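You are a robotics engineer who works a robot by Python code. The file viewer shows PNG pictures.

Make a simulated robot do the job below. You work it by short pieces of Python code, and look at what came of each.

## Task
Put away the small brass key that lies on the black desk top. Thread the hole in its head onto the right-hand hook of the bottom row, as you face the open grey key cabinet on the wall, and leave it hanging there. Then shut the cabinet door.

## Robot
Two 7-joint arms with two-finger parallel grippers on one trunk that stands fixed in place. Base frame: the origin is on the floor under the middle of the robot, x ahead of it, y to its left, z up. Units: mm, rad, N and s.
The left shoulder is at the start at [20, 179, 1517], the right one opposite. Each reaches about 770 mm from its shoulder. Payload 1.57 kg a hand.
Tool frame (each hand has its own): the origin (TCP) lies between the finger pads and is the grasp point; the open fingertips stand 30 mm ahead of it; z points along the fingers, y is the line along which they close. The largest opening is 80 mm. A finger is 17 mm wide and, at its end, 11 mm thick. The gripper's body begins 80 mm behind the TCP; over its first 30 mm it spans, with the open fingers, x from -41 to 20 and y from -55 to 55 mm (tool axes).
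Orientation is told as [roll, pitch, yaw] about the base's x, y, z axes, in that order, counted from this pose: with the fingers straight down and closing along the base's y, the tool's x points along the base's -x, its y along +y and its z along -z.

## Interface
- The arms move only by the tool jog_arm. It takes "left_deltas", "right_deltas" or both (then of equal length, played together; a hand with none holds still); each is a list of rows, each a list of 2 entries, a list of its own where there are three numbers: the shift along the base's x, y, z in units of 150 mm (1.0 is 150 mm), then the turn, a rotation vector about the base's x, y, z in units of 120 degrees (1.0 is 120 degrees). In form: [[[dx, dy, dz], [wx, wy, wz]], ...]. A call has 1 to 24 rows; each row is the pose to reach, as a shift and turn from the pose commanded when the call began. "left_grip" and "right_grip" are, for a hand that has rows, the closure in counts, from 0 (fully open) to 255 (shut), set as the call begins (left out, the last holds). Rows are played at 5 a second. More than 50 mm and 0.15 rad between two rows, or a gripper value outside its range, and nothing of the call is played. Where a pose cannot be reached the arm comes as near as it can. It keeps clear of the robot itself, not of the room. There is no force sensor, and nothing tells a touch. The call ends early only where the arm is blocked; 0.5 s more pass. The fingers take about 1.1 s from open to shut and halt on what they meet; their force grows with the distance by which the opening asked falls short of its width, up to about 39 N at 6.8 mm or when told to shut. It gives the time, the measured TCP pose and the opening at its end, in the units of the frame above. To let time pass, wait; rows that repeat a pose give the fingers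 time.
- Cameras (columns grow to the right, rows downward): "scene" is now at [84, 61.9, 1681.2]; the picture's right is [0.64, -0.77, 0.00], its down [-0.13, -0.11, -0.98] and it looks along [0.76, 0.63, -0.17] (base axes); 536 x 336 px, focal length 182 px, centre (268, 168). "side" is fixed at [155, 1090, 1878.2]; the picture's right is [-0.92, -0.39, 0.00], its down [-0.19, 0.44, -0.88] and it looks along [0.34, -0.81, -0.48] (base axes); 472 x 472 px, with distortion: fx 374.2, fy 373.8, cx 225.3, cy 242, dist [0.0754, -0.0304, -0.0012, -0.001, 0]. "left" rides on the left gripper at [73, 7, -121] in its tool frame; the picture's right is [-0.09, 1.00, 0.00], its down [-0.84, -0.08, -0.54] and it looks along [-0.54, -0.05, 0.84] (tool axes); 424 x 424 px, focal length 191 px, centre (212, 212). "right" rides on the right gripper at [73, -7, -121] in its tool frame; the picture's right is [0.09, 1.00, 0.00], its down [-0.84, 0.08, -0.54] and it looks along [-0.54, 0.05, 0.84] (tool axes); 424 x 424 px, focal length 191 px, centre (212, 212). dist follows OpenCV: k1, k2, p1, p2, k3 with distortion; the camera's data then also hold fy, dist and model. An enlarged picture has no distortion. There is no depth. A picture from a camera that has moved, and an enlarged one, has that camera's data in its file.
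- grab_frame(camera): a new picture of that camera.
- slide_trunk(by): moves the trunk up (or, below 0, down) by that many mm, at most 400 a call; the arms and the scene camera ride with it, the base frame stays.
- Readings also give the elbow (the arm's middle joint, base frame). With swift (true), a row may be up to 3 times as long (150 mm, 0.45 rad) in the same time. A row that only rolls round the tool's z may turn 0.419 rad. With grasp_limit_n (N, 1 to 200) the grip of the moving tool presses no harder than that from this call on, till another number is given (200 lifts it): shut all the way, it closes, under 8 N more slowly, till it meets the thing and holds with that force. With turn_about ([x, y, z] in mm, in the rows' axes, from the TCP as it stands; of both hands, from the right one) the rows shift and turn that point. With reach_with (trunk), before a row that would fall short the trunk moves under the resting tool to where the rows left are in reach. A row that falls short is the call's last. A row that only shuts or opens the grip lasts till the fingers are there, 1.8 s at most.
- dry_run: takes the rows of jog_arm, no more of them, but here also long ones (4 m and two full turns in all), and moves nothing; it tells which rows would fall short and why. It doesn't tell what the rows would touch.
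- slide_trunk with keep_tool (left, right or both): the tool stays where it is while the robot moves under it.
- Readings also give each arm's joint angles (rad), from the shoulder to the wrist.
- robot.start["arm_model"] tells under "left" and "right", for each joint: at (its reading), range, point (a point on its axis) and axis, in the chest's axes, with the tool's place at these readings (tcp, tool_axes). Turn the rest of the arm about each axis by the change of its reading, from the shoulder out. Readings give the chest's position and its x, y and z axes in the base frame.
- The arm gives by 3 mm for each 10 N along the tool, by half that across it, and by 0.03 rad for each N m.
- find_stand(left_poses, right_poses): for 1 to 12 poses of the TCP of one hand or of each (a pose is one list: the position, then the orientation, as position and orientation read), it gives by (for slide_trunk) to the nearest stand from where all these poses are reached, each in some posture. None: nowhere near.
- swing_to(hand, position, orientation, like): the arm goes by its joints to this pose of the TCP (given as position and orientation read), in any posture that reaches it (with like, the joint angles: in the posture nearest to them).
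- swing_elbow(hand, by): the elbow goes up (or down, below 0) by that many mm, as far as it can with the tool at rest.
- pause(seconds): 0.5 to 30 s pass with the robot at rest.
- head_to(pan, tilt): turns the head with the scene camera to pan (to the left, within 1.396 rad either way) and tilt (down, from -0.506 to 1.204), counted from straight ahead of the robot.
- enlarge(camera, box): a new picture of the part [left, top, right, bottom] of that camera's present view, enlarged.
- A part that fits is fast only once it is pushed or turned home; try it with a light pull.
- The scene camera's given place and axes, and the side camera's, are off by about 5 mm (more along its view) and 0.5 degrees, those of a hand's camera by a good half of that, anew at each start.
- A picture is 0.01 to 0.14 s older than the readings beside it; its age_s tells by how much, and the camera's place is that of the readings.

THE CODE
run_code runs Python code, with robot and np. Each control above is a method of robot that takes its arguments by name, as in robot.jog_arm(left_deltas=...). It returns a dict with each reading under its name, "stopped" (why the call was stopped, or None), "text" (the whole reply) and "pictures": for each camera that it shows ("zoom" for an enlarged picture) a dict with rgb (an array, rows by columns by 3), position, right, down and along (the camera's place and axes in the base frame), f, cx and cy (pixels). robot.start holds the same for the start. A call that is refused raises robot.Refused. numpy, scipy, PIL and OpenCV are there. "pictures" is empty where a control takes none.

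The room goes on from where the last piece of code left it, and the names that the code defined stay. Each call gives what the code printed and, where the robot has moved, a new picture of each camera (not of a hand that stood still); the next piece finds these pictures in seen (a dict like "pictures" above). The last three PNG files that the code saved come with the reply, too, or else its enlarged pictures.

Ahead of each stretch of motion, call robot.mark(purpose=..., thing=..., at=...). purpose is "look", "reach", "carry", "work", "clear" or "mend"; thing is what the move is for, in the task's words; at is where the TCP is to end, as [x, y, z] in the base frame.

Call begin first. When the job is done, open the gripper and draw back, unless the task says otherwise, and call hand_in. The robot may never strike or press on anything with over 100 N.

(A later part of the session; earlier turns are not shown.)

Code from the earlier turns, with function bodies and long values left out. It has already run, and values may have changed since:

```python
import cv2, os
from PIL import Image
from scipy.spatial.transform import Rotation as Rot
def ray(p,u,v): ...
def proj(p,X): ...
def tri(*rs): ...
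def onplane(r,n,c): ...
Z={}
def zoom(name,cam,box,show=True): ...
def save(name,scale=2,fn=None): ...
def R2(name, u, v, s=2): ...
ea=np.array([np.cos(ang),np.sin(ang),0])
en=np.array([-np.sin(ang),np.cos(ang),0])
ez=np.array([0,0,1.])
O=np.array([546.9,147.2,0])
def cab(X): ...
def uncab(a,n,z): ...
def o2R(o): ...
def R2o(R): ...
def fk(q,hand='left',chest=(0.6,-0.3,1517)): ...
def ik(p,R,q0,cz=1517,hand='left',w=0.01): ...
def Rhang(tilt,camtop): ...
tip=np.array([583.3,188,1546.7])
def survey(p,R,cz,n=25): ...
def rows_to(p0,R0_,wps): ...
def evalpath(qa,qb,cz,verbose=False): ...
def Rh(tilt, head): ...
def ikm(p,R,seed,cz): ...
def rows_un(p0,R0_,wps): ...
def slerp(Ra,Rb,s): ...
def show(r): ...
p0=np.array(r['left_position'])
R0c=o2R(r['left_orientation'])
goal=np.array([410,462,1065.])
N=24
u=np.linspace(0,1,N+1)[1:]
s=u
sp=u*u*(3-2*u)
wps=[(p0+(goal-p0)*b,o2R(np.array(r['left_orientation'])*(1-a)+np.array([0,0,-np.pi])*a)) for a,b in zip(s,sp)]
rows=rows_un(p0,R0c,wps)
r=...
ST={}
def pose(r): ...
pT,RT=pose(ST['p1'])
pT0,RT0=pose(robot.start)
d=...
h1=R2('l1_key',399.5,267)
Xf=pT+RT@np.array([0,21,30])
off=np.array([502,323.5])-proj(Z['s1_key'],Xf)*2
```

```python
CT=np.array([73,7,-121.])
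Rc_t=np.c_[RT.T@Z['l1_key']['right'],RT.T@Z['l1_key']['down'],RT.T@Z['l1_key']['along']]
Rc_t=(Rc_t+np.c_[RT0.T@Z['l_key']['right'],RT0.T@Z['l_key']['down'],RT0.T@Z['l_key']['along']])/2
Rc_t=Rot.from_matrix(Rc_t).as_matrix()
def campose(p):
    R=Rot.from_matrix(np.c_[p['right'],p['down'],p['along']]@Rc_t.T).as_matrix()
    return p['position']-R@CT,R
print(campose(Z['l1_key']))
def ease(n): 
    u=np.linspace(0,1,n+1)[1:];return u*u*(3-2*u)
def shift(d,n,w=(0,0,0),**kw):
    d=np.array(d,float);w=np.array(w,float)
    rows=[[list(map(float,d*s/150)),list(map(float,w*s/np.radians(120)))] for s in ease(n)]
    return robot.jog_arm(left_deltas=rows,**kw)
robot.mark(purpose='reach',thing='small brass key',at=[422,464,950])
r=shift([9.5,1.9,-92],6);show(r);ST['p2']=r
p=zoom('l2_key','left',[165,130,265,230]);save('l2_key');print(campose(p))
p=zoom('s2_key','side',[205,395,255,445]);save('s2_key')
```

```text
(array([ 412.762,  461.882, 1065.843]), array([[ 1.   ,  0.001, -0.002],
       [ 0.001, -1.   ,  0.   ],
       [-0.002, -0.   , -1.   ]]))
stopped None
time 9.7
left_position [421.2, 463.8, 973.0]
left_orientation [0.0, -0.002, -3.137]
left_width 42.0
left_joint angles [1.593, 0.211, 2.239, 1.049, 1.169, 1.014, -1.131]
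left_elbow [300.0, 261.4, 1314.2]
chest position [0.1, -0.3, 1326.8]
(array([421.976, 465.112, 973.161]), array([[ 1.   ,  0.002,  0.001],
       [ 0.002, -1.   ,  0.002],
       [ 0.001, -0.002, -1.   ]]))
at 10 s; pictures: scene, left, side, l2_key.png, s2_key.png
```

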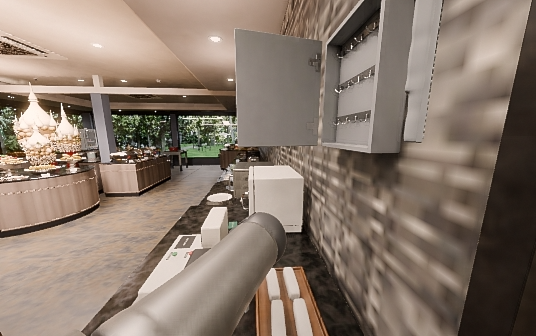

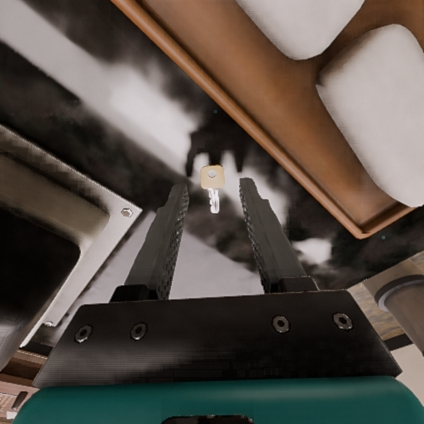

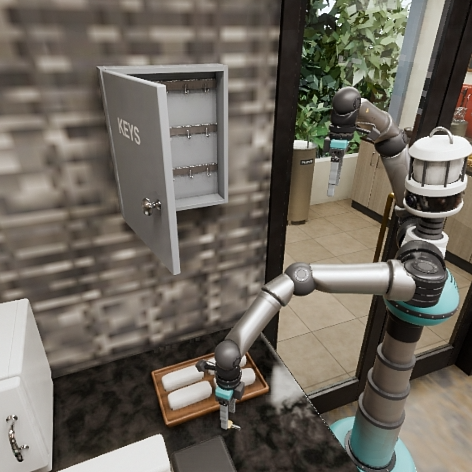

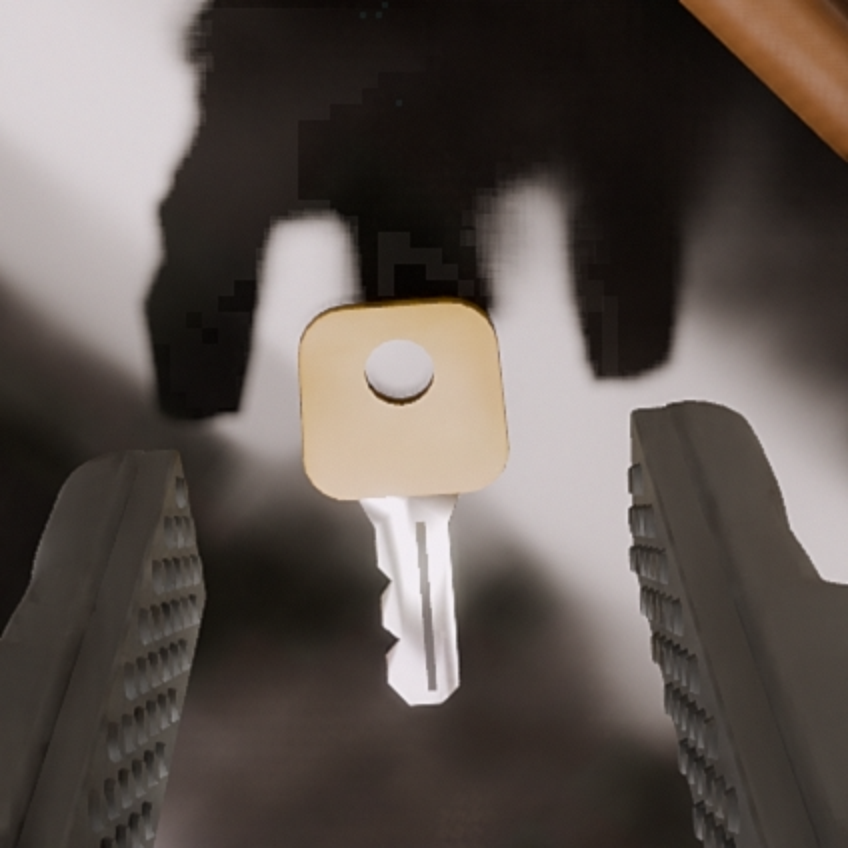

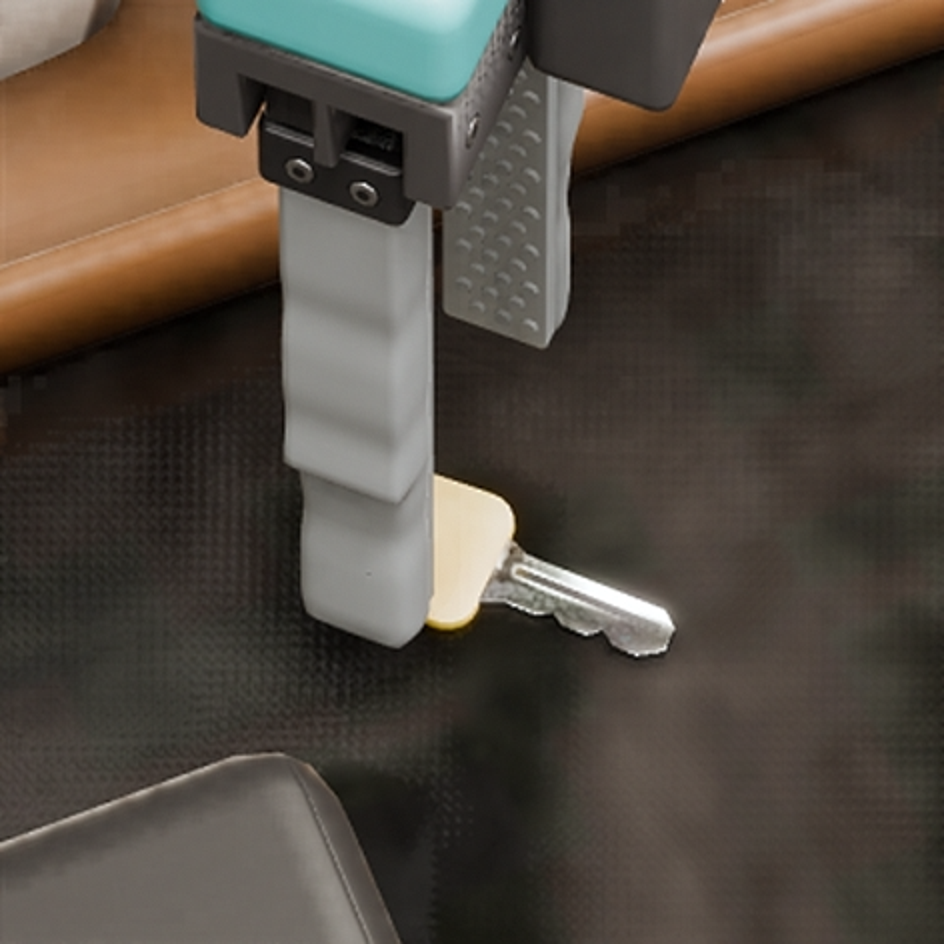

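```python
pairs={'hole':((399.5,267),(399,371.5)),'tip':((433,686),(427,705)),'neckL':((356,423),(359,499)),'neckR':((468,416),(460,494)),'n1':((394,525),(391,580)),'n2':((403,599),(399,639)),'g0':((425,452),(420,522)),'g1':((442,667),(433,690))}
for k,(a,b) in pairs.items(): print(k,tri(R2('l1_key',*a),R2('l2_key',*b)))
def headmask(name):
    im=cv2.resize(Z[name]['rgb'],None,fx=4,fy=4,interpolation=cv2.INTER_CUBIC).astype(float)
    m=((im[...,0]-im[...,2])>25)&(im[...,0]>150)&(im[...,1]>130)
    n,l,s,c=cv2.connectedComponentsWithStats(m.astype(np.uint8))
    i=1+np.argmax(s[1:,4]);m=(l==i).astype(np.uint8)
    cs,h=cv2.findContours(m,cv2.RETR_CCOMP,cv2.CHAIN_APPROX_NONE)
    cs=sorted(cs,key=cv2.contourArea,reverse=True)
    return [(c[:,0,:]+0.5)/4 for c in cs[:2]]
for z in (918,920,922,924,926):
    o=[]
    for nm in ('l1_key','l2_key'):
        c=headmask(nm)
        W=np.array([onplane(ray(Z[nm],*uv),ez,z) for uv in c[0][::5]])
        Hh=np.array([onplane(ray(Z[nm],*uv),ez,z) for uv in c[1][::3]])
        L=np.linalg.norm(onplane(R2(nm,*pairs['hole'][nm=='l2_key']),ez,z)-onplane(R2(nm,*pairs['tip'][nm=='l2_key']),ez,z))
        o.append((np.sqrt(cv2.contourArea(W[:,:2].astype(np.float32))).round(2),W.min(0)[:2].round(1),W.max(0)[:2].round(1),Hh.mean(0)[:2].round(1),round(L,2)))
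    print(z,o)
pT,RT=campose(Z['l2_key'])
Xf=pT+RT@np.array([-0.75,23+1.3,30]);off=np.array([494,331])-proj(Z['s2_key'],Xf)*2;print('side off',off)
print(tri(R2('l2_key',427,705),R2('s2_key',674-off[0],634-off[1])))
# terminal corner bolt & tray corner across the two views
```

```text
hole (array([429.397, 463.129, 928.198]), [0.88, 0.88])
tip (array([386.273, 463.604, 928.28 ]), [0.82, 0.82])
neckL (array([415.047, 468.914, 929.114]), [0.89, 0.89])
neckR (array([414.431, 457.594, 928.436]), [0.85, 0.85])
n1 (array([404.193, 466.214, 928.698]), [0.98, 0.98])
n2 (array([396.449, 465.994, 929.178]), [0.96, 0.96])
g0 (array([411.239, 462.308, 928.348]), [0.92, 0.92])
g1 (array([388.193, 462.591, 927.986]), [0.94, 0.94])
918 [(np.float64(22.72), array([410. , 450.5]), array([435.4, 474.6]), array([426.1, 462.7]), np.float64(44.85)), (np.float64(23.09), array([408.5, 452.2]), array([433.2, 476.8]), array([425.3, 464.2]), np.float64(45.85))]
920 [(np.float64(22.55), array([410.6, 450.6]), array([435.8, 474.5]), array([426.5, 462.6]), np.float64(44.51)), (np.float64(22.83), array([409.5, 452.3]), array([433.9, 476.6]), array([426.1, 464.1]), np.float64(45.33))]
922 [(np.float64(22.39), array([411.2, 450.6]), array([436.1, 474.3]), array([427. , 462.6]), np.float64(44.18)), (np.float64(22.56), array([410.4, 452.4]), array([434.6, 476.4]), array([426.9, 464.1]), np.float64(44.81))]
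924 [(np.float64(22.22), array([411.7, 450.6]), array([436.5, 474.2]), array([427.4, 462.5]), np.float64(43.84)), (np.float64(22.3), array([411.4, 452.4]), array([435.3, 476.2]), array([427.7, 464. ]), np.float64(44.29))]
926 [(np.float64(22.05), array([412.3, 450.6]), array([436.9, 474. ]), array([427.9, 462.5]), np.float64(43.51)), (np.float64(22.04), array([412.4, 452.5]), array([436., 476.]), array([428.4, 463.9]), np.float64(43.77))]
side off [ 55.344 -33.097]
(array([383.385, 464.31 , 924.301]), [0.37, 0.37])
at 10 s; pictures: none, as the robot has not moved
```

```python
r=shift([0.8,0.3,-21.5],5);show(r);ST['p3']=r
p=zoom('l3_key','left',[165,145,265,245]);save('l3_key');print(campose(p))
p=zoom('s3_key','side',[205,400,255,450]);save('s3_key')
```

```text
stopped None
time 10.9
left_position [421.6, 463.9, 952.1]
left_orientation [0.0, -0.002, -3.137]
left_width 42.0
left_joint angles [1.534, 0.232, 2.257, 0.986, 1.182, 0.998, -1.11]
left_elbow [299.2, 266.7, 1300.4]
chest position [0.1, -0.5, 1326.7]
(array([423.059, 466.135, 952.135]), array([[ 1.   ,  0.001,  0.002],
       [ 0.001, -1.   , -0.001],
       [ 0.002,  0.001, -1.   ]]))
at 11 s; pictures: scene, left, side, l3_key.png, s3_key.png
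```

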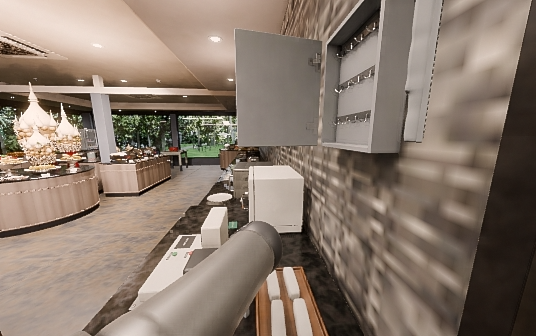

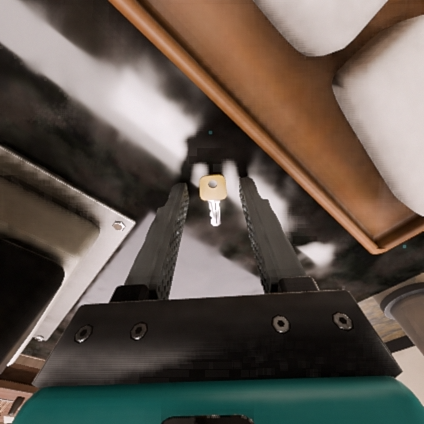

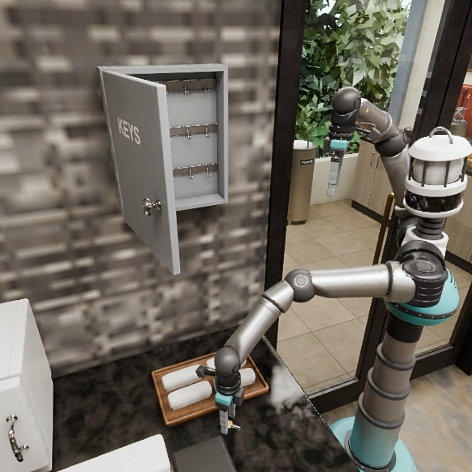

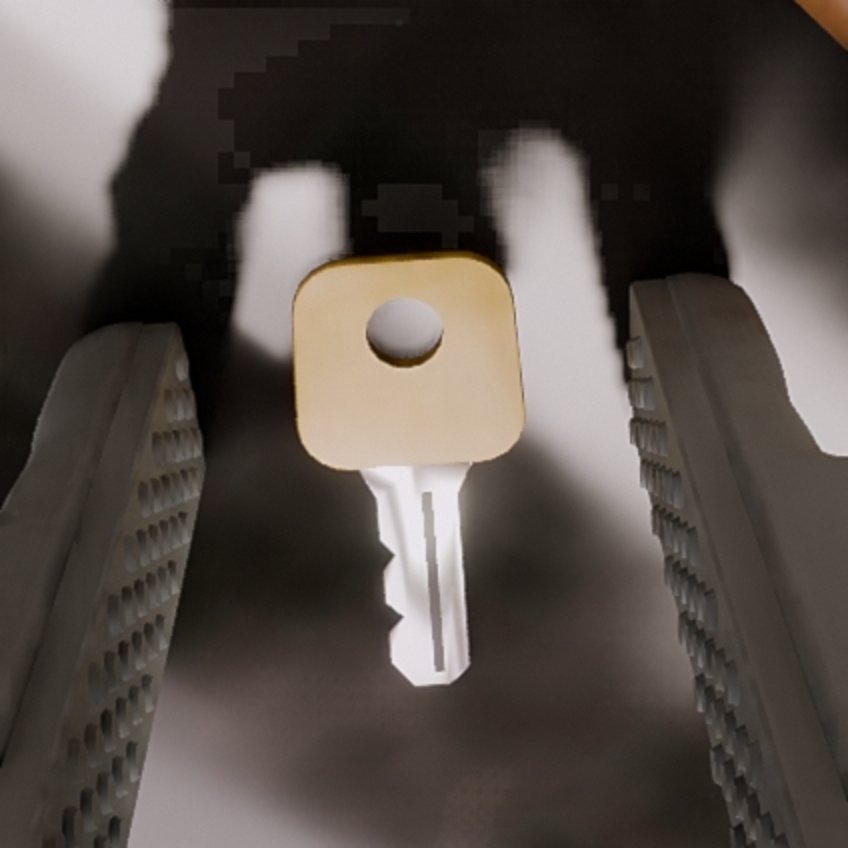

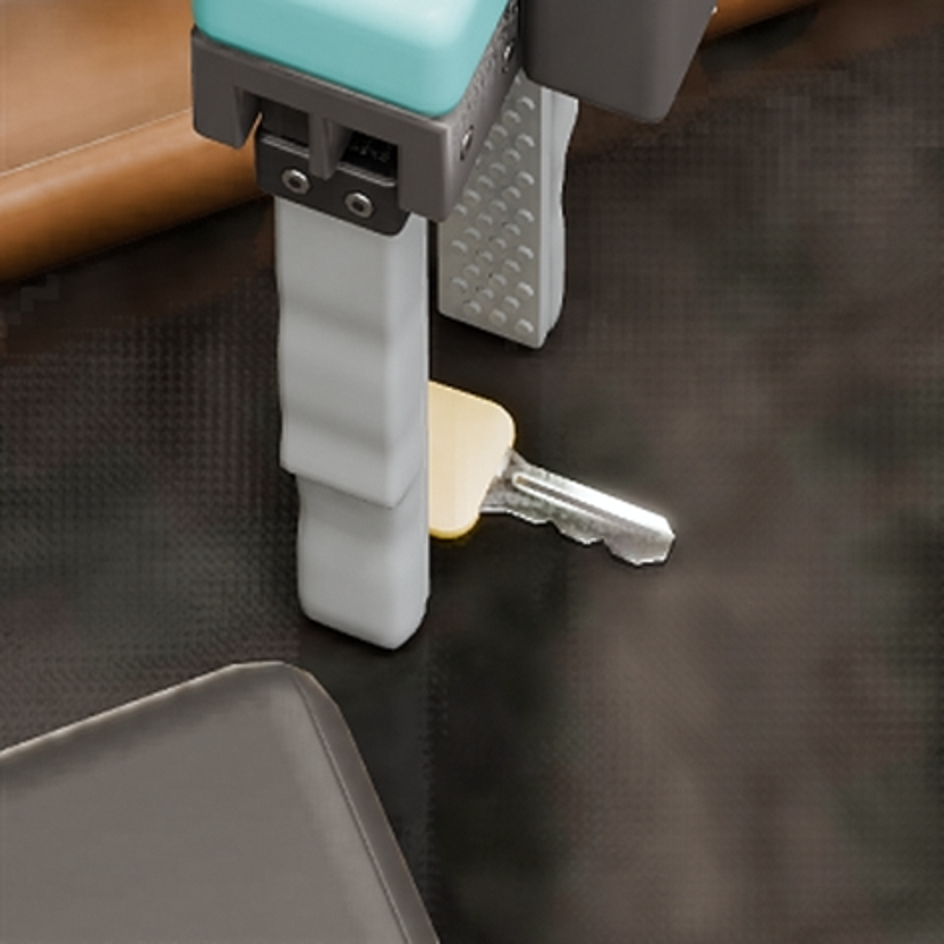

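```python
def tooly(name,uv,zt):
    pT,RT=campose(Z[name]);o,d=R2(name,*uv)
    return RT.T@(onplane((o,d),RT[:,2],RT[:,2]@pT+zt)-pT)
print(tooly('l2_key',(206,597),30),tooly('l2_key',(628,562),30),tooly('l2_key',(179,451),30),tooly('l2_key',(632,410),30))
for zt in (66,70,74,78,82): print(zt,tooly('l2_key',(241,411),zt),tooly('l2_key',(593,378),zt))
for z in (922,924,926):
    o=[]
    for nm in ('l1_key','l2_key','l3_key'):
        c=headmask(nm)
        W=np.array([onplane(ray(Z[nm],*uv),ez,z) for uv in c[0][::5]])
        Hh=np.array([onplane(ray(Z[nm],*uv),ez,z) for uv in c[1][::3]])
        o.append((float(np.sqrt(cv2.contourArea(W[:,:2].astype(np.float32))).round(2)),Hh.mean(0)[:2].round(1)))
    print(z,o)
pT,RT=campose(Z['l3_key'])
Xf=pT+RT@np.array([-0.75,23+1.3,30]);off=np.array([490,331])-proj(Z['s3_key'],Xf)*2;print('side off',off)
print(tri(R2('l3_key',434,685),R2('s3_key',675-off[0],542-off[1])))
p=zoom('s3_b','side',[218,413,240,438]);
im=(255*(p['rgb']/255.)**0.5).astype(np.uint8);Image.fromarray(im).resize((944,944),Image.BICUBIC).save('a.png')
p=zoom('l3_b','left',[168,160,208,210]);
im=(255*(p['rgb']/255.)**0.5).astype(np.uint8);Image.fromarray(im).resize((848,848),Image.BICUBIC).save('b.png')
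```

```text
[-10.086 -21.098  30.   ] [-9.951 23.834 30.   ] [  6.913 -21.193  30.   ] [ 7.191 24.472 30.   ]
66 [ -4.239 -19.417  66.   ] [-3.878 23.953 66.   ]
70 [ -5.891 -19.983  70.   ] [-5.522 24.316 70.   ]
74 [ -7.543 -20.548  74.   ] [-7.167 24.679 74.   ]
78 [ -9.196 -21.113  78.   ] [-8.811 25.041 78.   ]
82 [-10.848 -21.678  82.   ] [-10.456  25.404  82.   ]
922 [(22.39, array([427. , 462.6])), (22.56, array([426.9, 464.1])), (22.52, array([426.9, 464.7]))]
924 [(22.22, array([427.4, 462.5])), (22.3, array([427.7, 464. ])), (22.22, array([427.8, 464.6]))]
926 [(22.05, array([427.9, 462.5])), (22.04, array([428.4, 463.9])), (21.93, array([428.7, 464.6]))]
side off [ 61.161 -35.553]
(array([383.784, 464.919, 924.429]), [0.24, 0.24])
at 11 s; pictures: a.png, b.png
```

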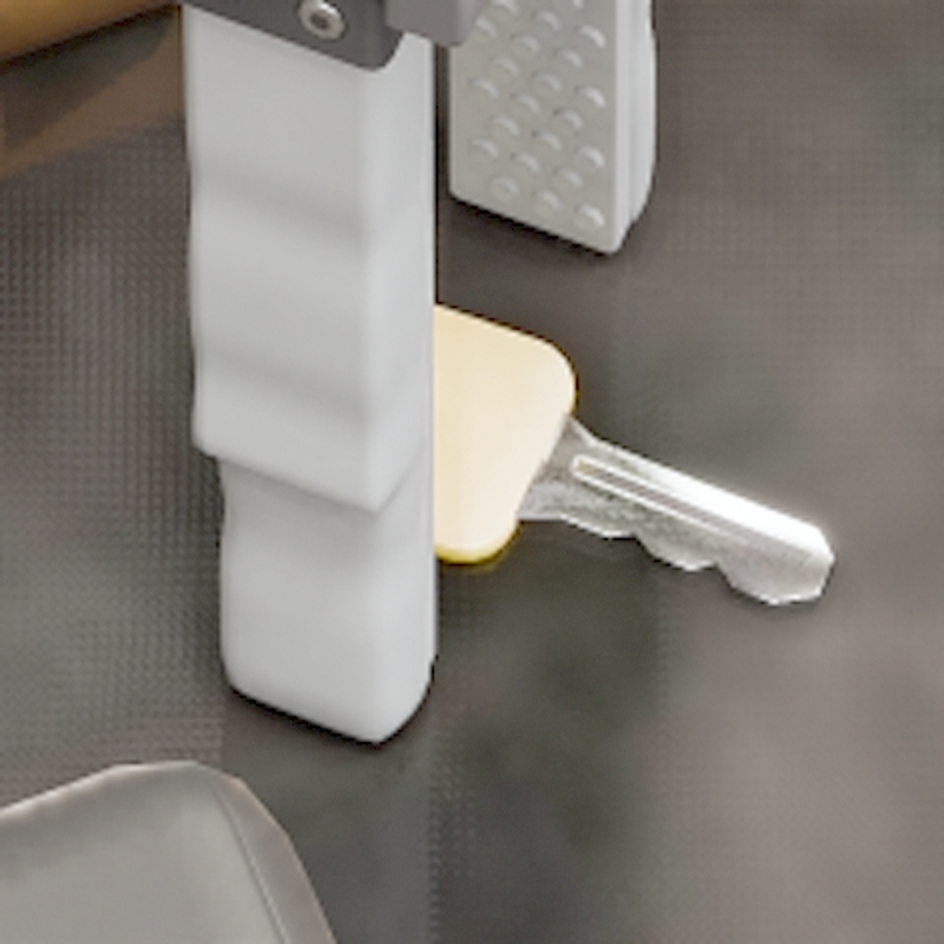

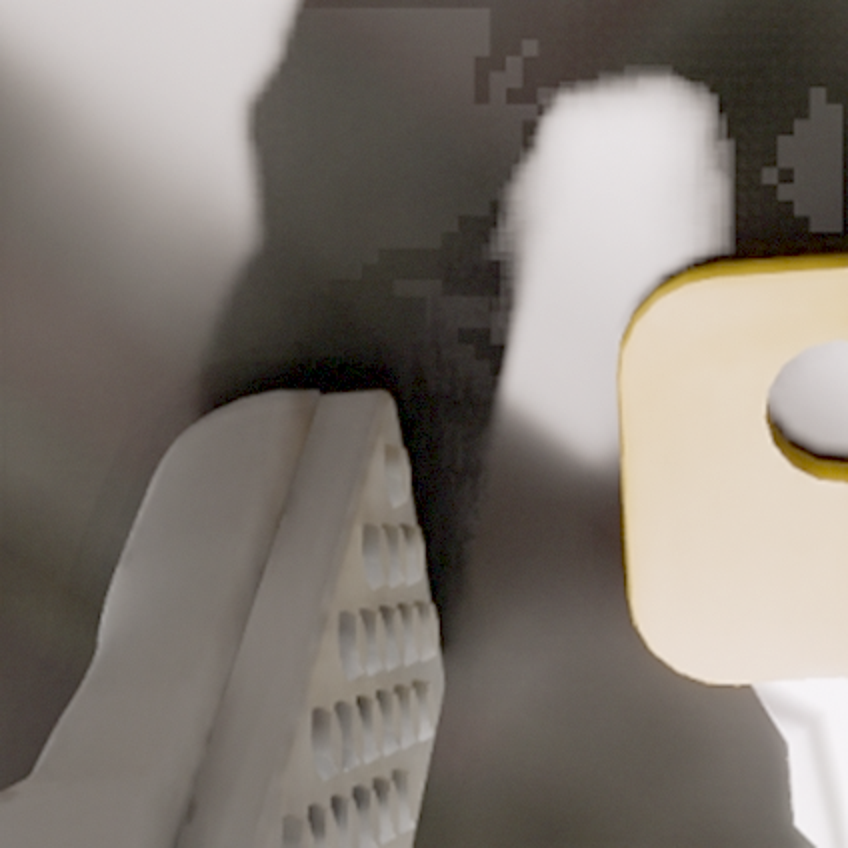

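```python
p=zoom('s3_c','side',[224,414,242,432]);save('s3_c')
p=zoom('l3_c','left',[200,170,260,230]);save('l3_c')
for nm,a,b in [('fing +x',(631,284),(439,313)),('fing -x',(629,437),(541,348)),('g0',(427,492),(516,478)),('neckR',(472,463),(513,450)),('neckL',(359,470),(481,513)),('n1',(395,555),(553,522)),('n2',(403,616),(604,540)),('tipL',(415,686),(665,561)),('tipR',(452,684),(675,536))]:
    print(nm,tri(R2('l3_key',*a),R2('s3_key',b[0]-off[0],b[1]-off[1])))
```

```text
fing +x (array([430.507, 441.956, 922.439]), [0.22, 0.22])
fing -x (array([413.848, 442.409, 923.697]), [0.08, 0.08])
g0 (array([409.119, 463.85 , 923.794]), [0.03, 0.03])
neckR (array([411.565, 458.904, 922.532]), [0.05, 0.05])
neckL (array([411.943, 470.743, 923.101]), [0.17, 0.17])
n1 (array([401.444, 468.044, 923.561]), [0.06, 0.06])
n2 (array([393.451, 467.893, 923.742]), [0.08, 0.08])
tipL (array([383.907, 467.497, 923.975]), [0.26, 0.26])
tipR (array([383.962, 463.276, 924.13 ]), [0.31, 0.31])
at 11 s; pictures: s3_c.png, l3_c.png
```

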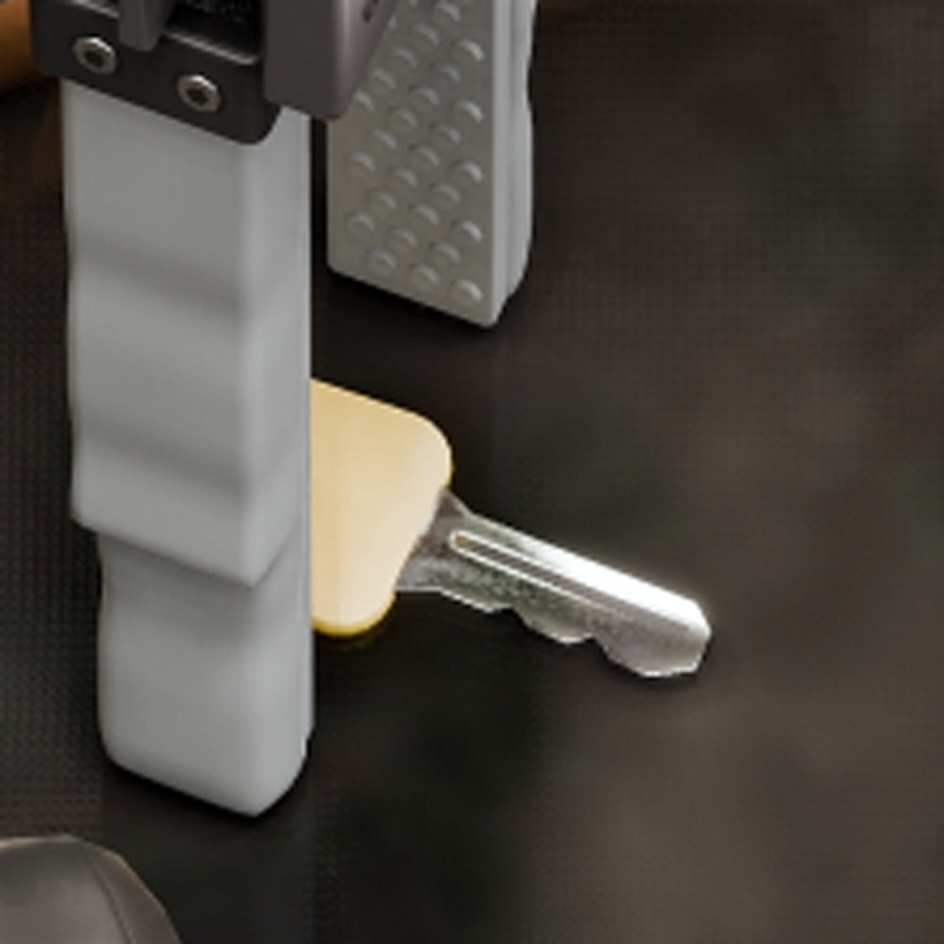

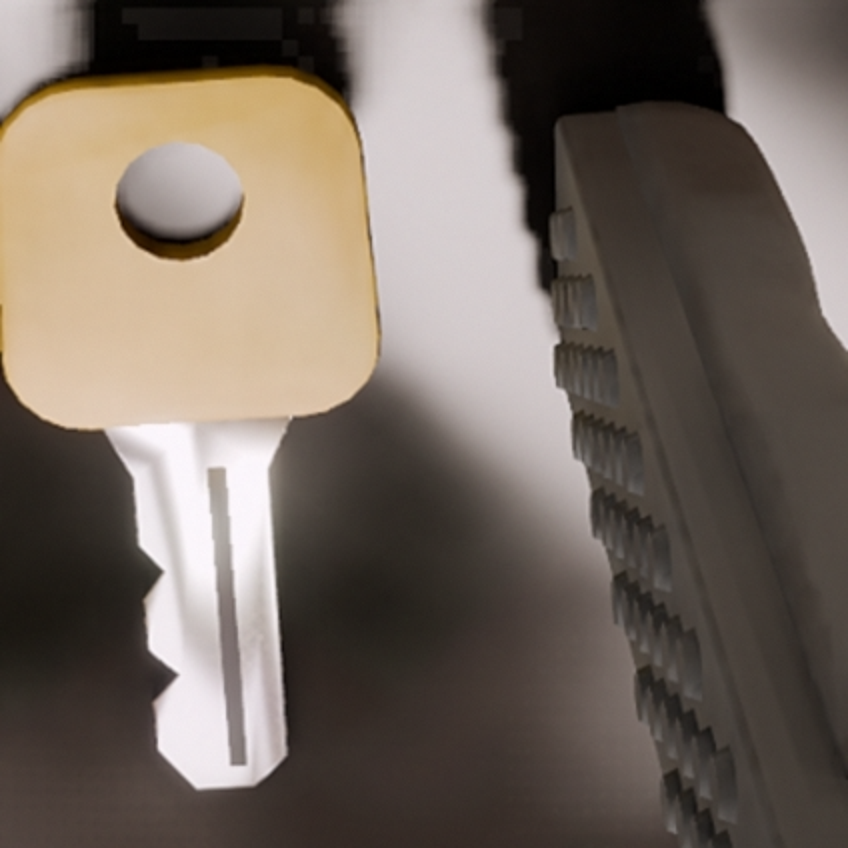

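```python
r=shift([0.3,-0.3,-3.2],2);show(r);ST['p4']=r
p=zoom('l4_key','left',[165,145,265,245]);save('l4_key');print(campose(p))
p=zoom('s4_c','side',[224,414,242,432]);save('s4_c')
def keytool(nm,zt):
    pT,RT=campose(Z[nm]);c=headmask(nm)
    W=np.array([RT.T@(onplane(ray(Z[nm],*uv),RT[:,2],RT[:,2]@pT+zt)-pT) for uv in c[0][::5]])
    Hh=np.array([RT.T@(onplane(ray(Z[nm],*uv),RT[:,2],RT[:,2]@pT+zt)-pT) for uv in c[1][::3]])
    return float(np.sqrt(cv2.contourArea(W[:,:2].astype(np.float32))).round(3)),W.min(0)[:2].round(1),W.max(0)[:2].round(1),Hh.mean(0)[:2].round(2)
print(keytool('l3_key',28));print(keytool('l4_key',28))
```

```text
stopped None
time 11.6
left_position [422.3, 463.9, 950.7]
left_orientation [0.0, 0.0, -3.137]
left_width 41.6
left_joint angles [1.529, 0.234, 2.258, 0.981, 1.183, 0.997, -1.11]
left_elbow [298.3, 265.5, 1295.3]
chest position [-0.2, -0.7, 1326.8]
(array([422.45 , 464.149, 950.594]), array([[ 1.   ,  0.001, -0.001],
       [ 0.001, -1.   ,  0.001],
       [-0.001, -0.001, -1.   ]]))
(22.216, array([-11.1, -10.4]), array([12.4, 13.3]), array([4.72, 1.5 ]))
(22.555, array([-12.4, -11.1]), array([11.6, 12.8]), array([3.66, 1.02]))
at 12 s; pictures: scene, side, l4_key.png, s4_c.png
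```

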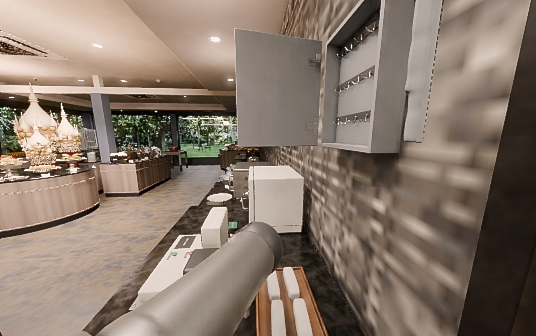

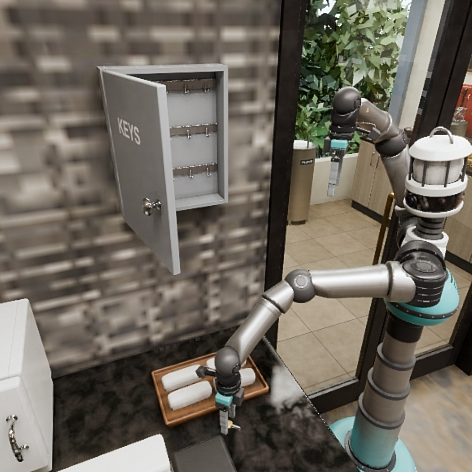

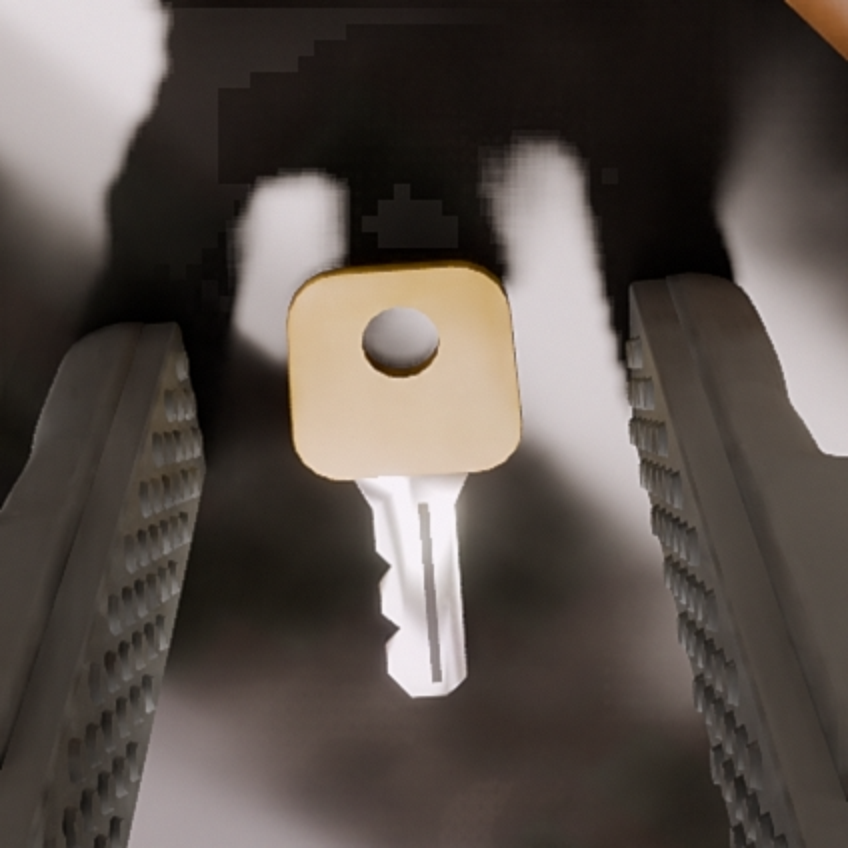

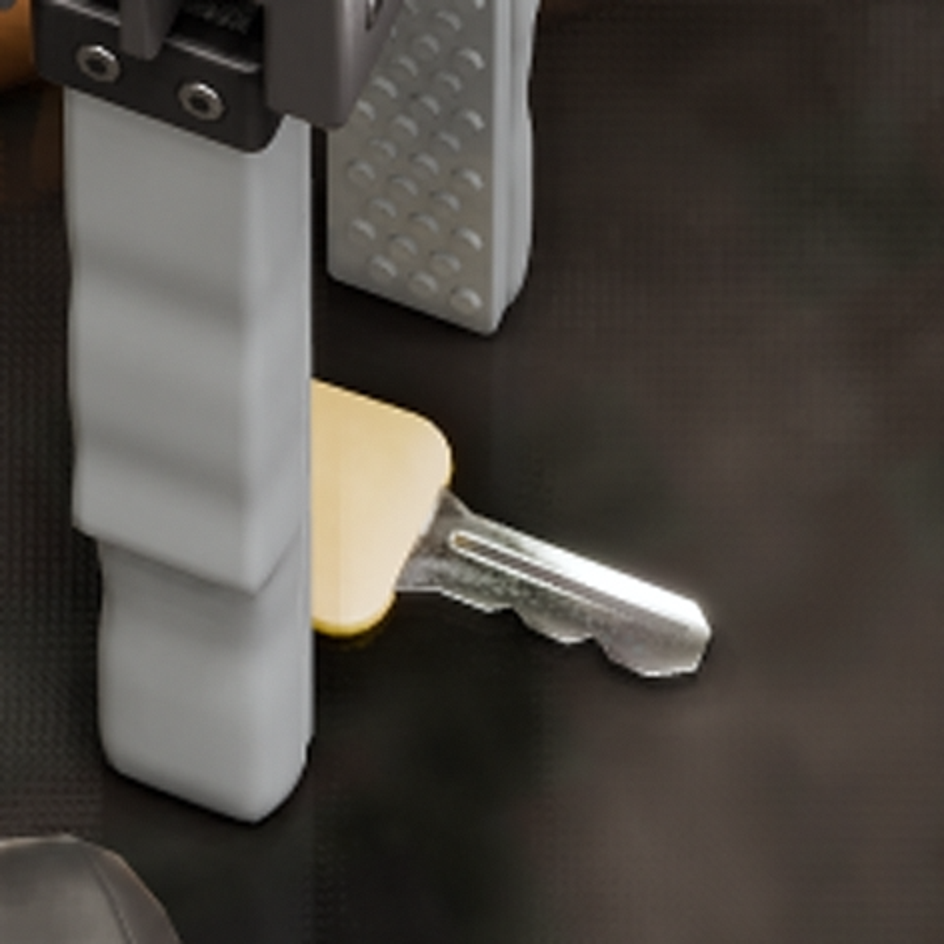

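```python
r=robot.jog_arm(left_deltas=[[[0,0,0],[0,0,0]]],left_grip=255,grasp_limit_n=16);show(r);ST['p5']=r
p=zoom('l5_key','left',[165,145,265,245]);save('l5_key');print(campose(p))
p=zoom('s5_c','side',[222,412,244,434]);save('s5_c')
print(keytool('l5_key',28))
```

```text
stopped None
time 13.0
left_position [422.4, 463.8, 950.7]
left_orientation [-0.001, 0.001, -3.139]
left_width 22.2
left_joint angles [1.531, 0.232, 2.26, 0.984, 1.185, 0.995, -1.112]
left_elbow [298.3, 265.5, 1295.3]
chest position [-0.1, -0.7, 1326.7]
(array([422.505, 464.143, 950.6  ]), array([[ 1.   ,  0.001,  0.   ],
       [ 0.001, -1.   ,  0.001],
       [ 0.   , -0.001, -1.   ]]))
(21.162, array([-11.9, -10.1]), array([11.7, 13.5]), array([3.87, 1.35]))
at 13 s; pictures: scene, left, side, l5_key.png, s5_c.png
```

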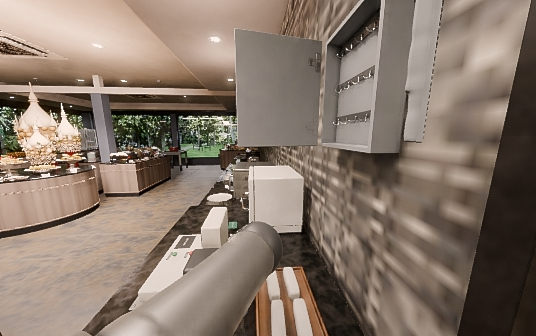

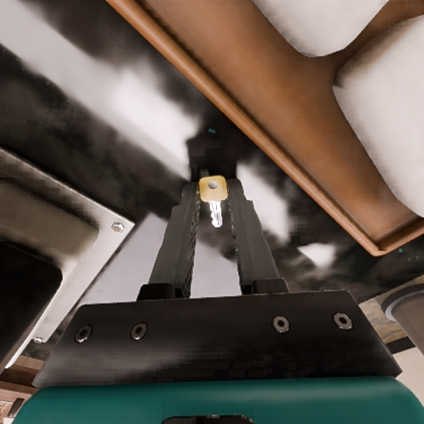

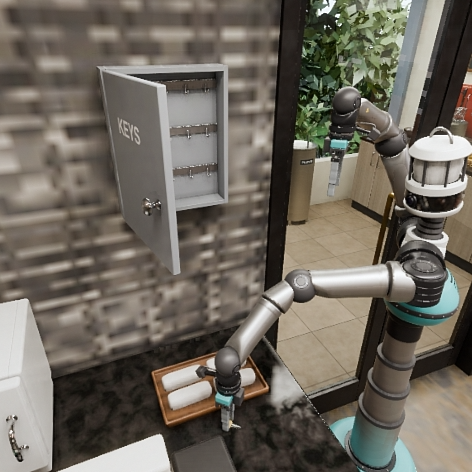

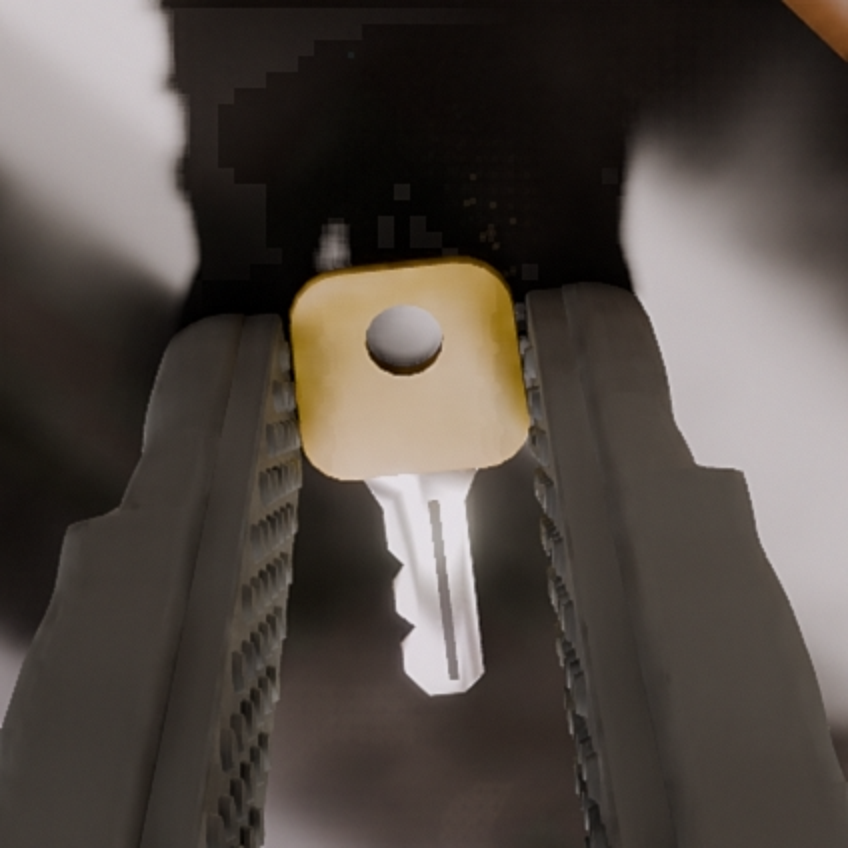

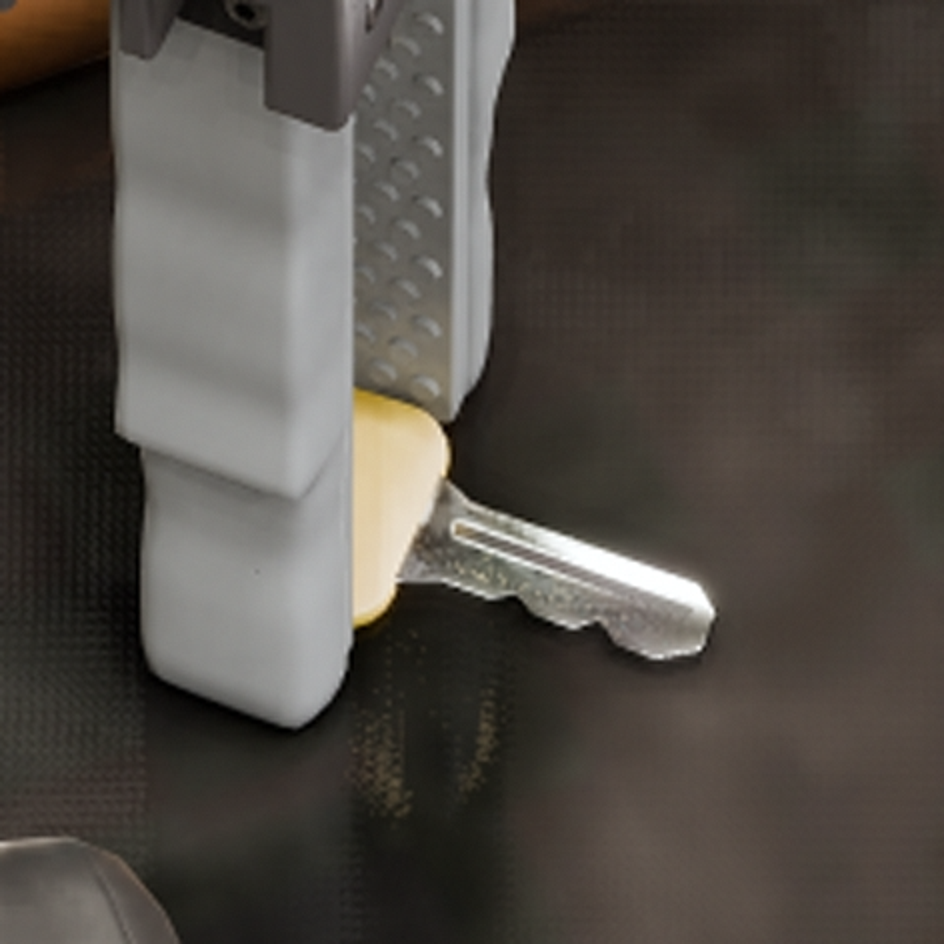

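```python
sc=seen['scene'];uv=proj(sc,tip);print(uv)
p=zoom('c_hook3','scene',[uv[0]-14,uv[1]-16,uv[0]+26,uv[1]+10]);save('c_hook3');print(p['position'])
robot.mark(purpose='carry',thing='small brass key',at=[422,464,1120])
r=robot.slide_trunk(by=170);show(r);ST['p6']=r
p=zoom('l6_key','left',[165,145,265,245]);save('l6_key');print(campose(p))
```

```text
[358.706 112.823]
[  83.8   61.7 1491. ]
stopped None
time 15.7
left_position [423.2, 463.9, 1117.4]
left_orientation [-0.001, 0.001, -3.139]
left_width 22.4
left_joint angles [1.517, 0.23, 2.244, 0.977, 1.21, 1.004, -1.115]
left_elbow [298.2, 266.0, 1462.1]
chest position [-0.0, 0.2, 1496.5]
(array([ 422.703,  464.568, 1117.653]), array([[ 1.   ,  0.002,  0.002],
       [ 0.002, -1.   , -0.002],
       [ 0.002,  0.002, -1.   ]]))
at 16 s; pictures: scene, right, left, side, c_hook3.png, l6_key.png
```

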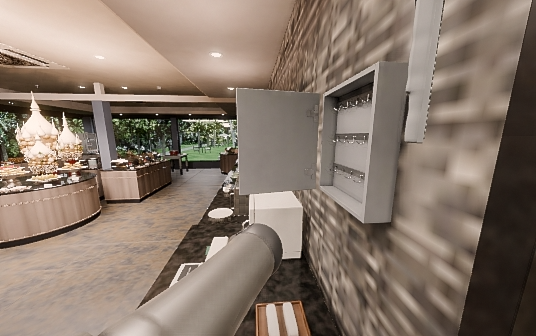

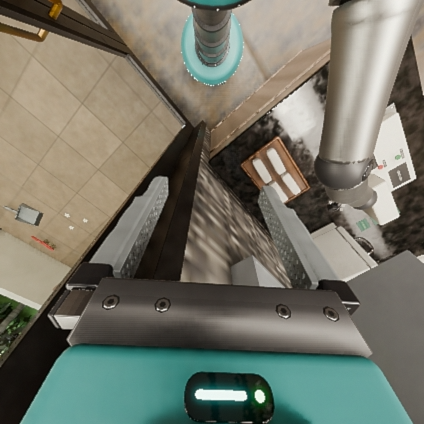

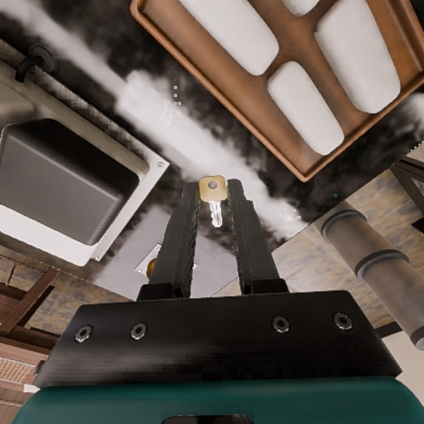

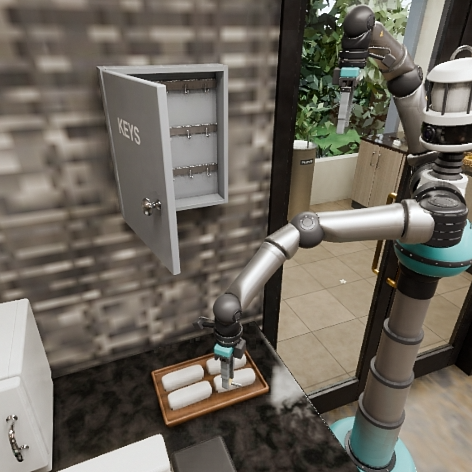

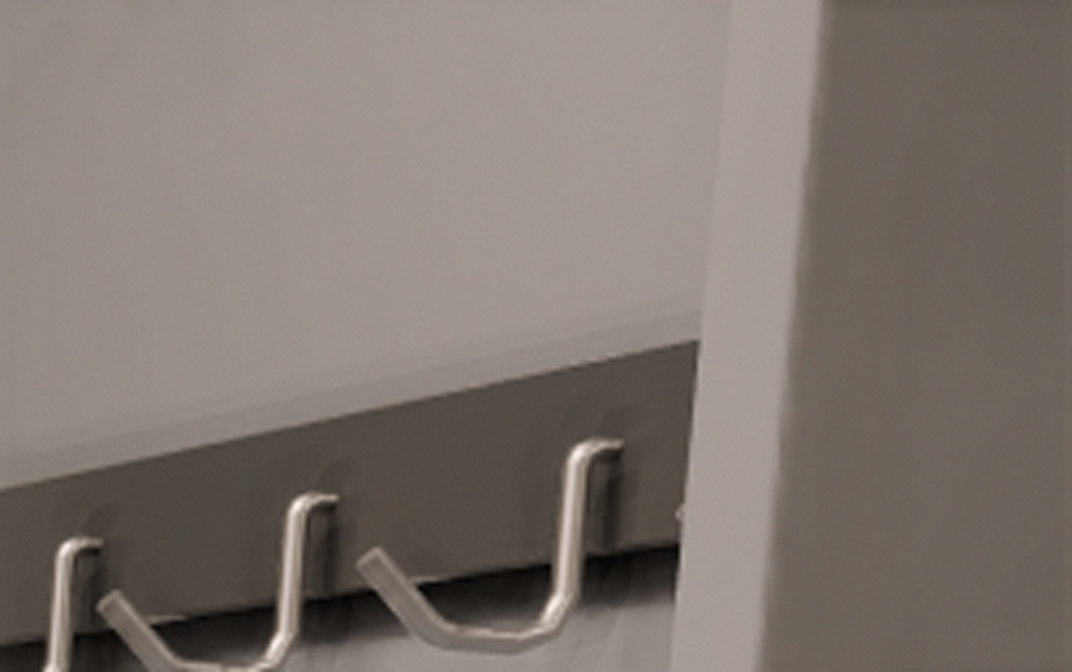

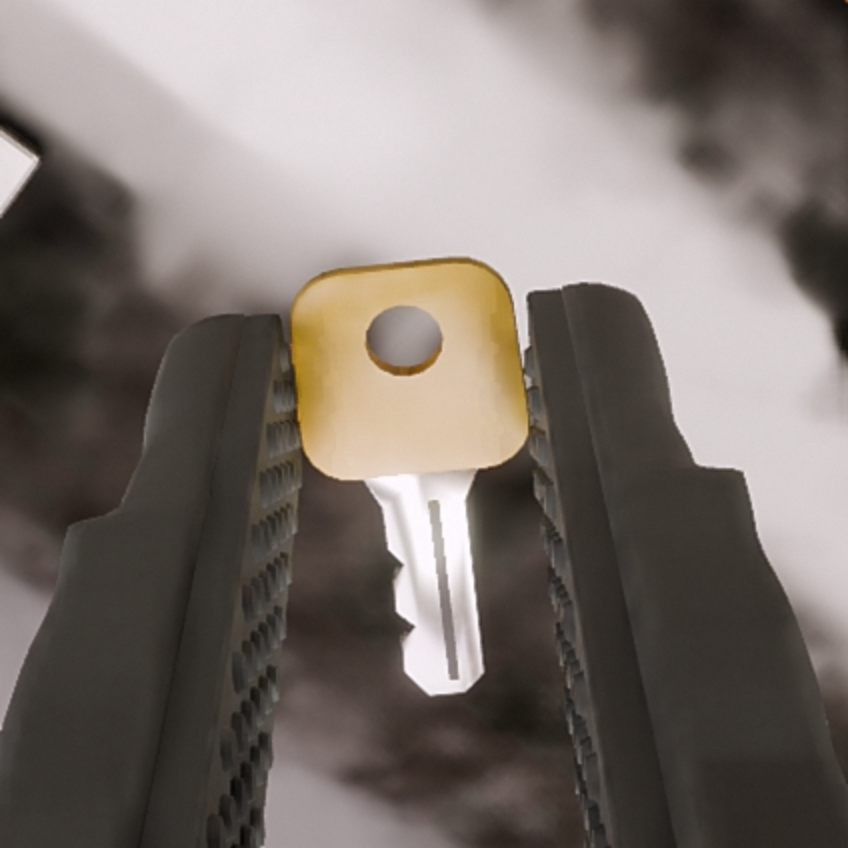

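```python
t2,e=tri(R2('s_hook',394,453),R2('c_hook',518,251));print(t2,cab(t2),e)
t3,e=tri(R2('s_hook',131,488),R2('c_hook',447,214));print(t3,cab(t3),e)
r2_,e=tri(R2('s_hook',352,358),R2('c_hook',587,218));print('root',cab(r2_),e)
print('scene-scene',cab(tri(R2('c_hook2',372,407),R2('c_hook3',368,558))[0]))
n_t=cab(t2)[1]
t1=onplane(R2('s_hook',647,419),en,O@en+n_t);print('tip1',t1,cab(t1))
print('proj tip1 in c_hook3',proj(Z['c_hook3'],t1)*2,proj(Z['c_hook3'],t2)*2)
a2=cab(t2)[0]
for uv in [(368,558),(435,630),(500,642),(548,628),(567,600),(578,455),(620,447)]:
    print(uv,cab(onplane(R2('c_hook3',*uv),ea,O@ea+a2)))
for uv in [(372,407),(450,474),(520,477),(555,462),(572,438),(588,297),(626,294)]:
    print(uv,cab(onplane(R2('c_hook2',*uv),ea,O@ea+a2)))
print('wire',np.linalg.norm(onplane(R2('c_hook3',561,530),ea,O@ea+a2)-onplane(R2('c_hook3',584,531),ea,O@ea+a2)))
for uv in [(387,184),(335,159)]:
    print(cab(onplane(R2('c_hook',*uv),en,O@en+n_t)))
p=zoom('c_cab2','scene',[225,55,415,230]);save('c_cab2')
```

```text
[ 632.141  199.815 1535.392] [  98.068  -20.421 1535.392] [0.1, 0.1]
[ 669.585  237.072 1535.445] [ 150.874  -19.123 1535.445] [0.42, 0.42]
root [  98.865  -45.934 1547.087] [0.27, 0.27]
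scene-scene [  94.436  -17.938 1537.211]
tip1 [ 594.368  164.035 1536.103] [  46.039  -20.421 1536.103]
proj tip1 in c_hook3 [676.83  521.855] [372.146 579.152]
(368, 558) [  98.068  -19.796 1537.546]
(435, 630) [  98.068  -27.758 1530.231]
(500, 642) [  98.068  -34.972 1529.034]
(548, 628) [  98.068  -40.084 1530.495]
(567, 600) [  98.068  -41.884 1533.375]
(578, 455) [  98.068  -41.638 1548.151]
(620, 447) [  98.068  -46.128 1548.993]
(372, 407) [  98.068  -20.155 1536.12 ]
(450, 474) [  98.068  -29.137 1528.755]
(520, 477) [  98.068  -36.698 1528.291]
(555, 462) [  98.068  -40.323 1529.843]
(572, 438) [  98.068  -41.918 1532.401]
(588, 297) [  98.068  -42.248 1547.506]
(626, 294) [  98.068  -46.292 1547.761]
wire 2.5201790374178112
[ 209.431  -20.421 1534.405]
[ 267.571  -20.421 1533.069]
at 16 s; pictures: c_cab2.png
```

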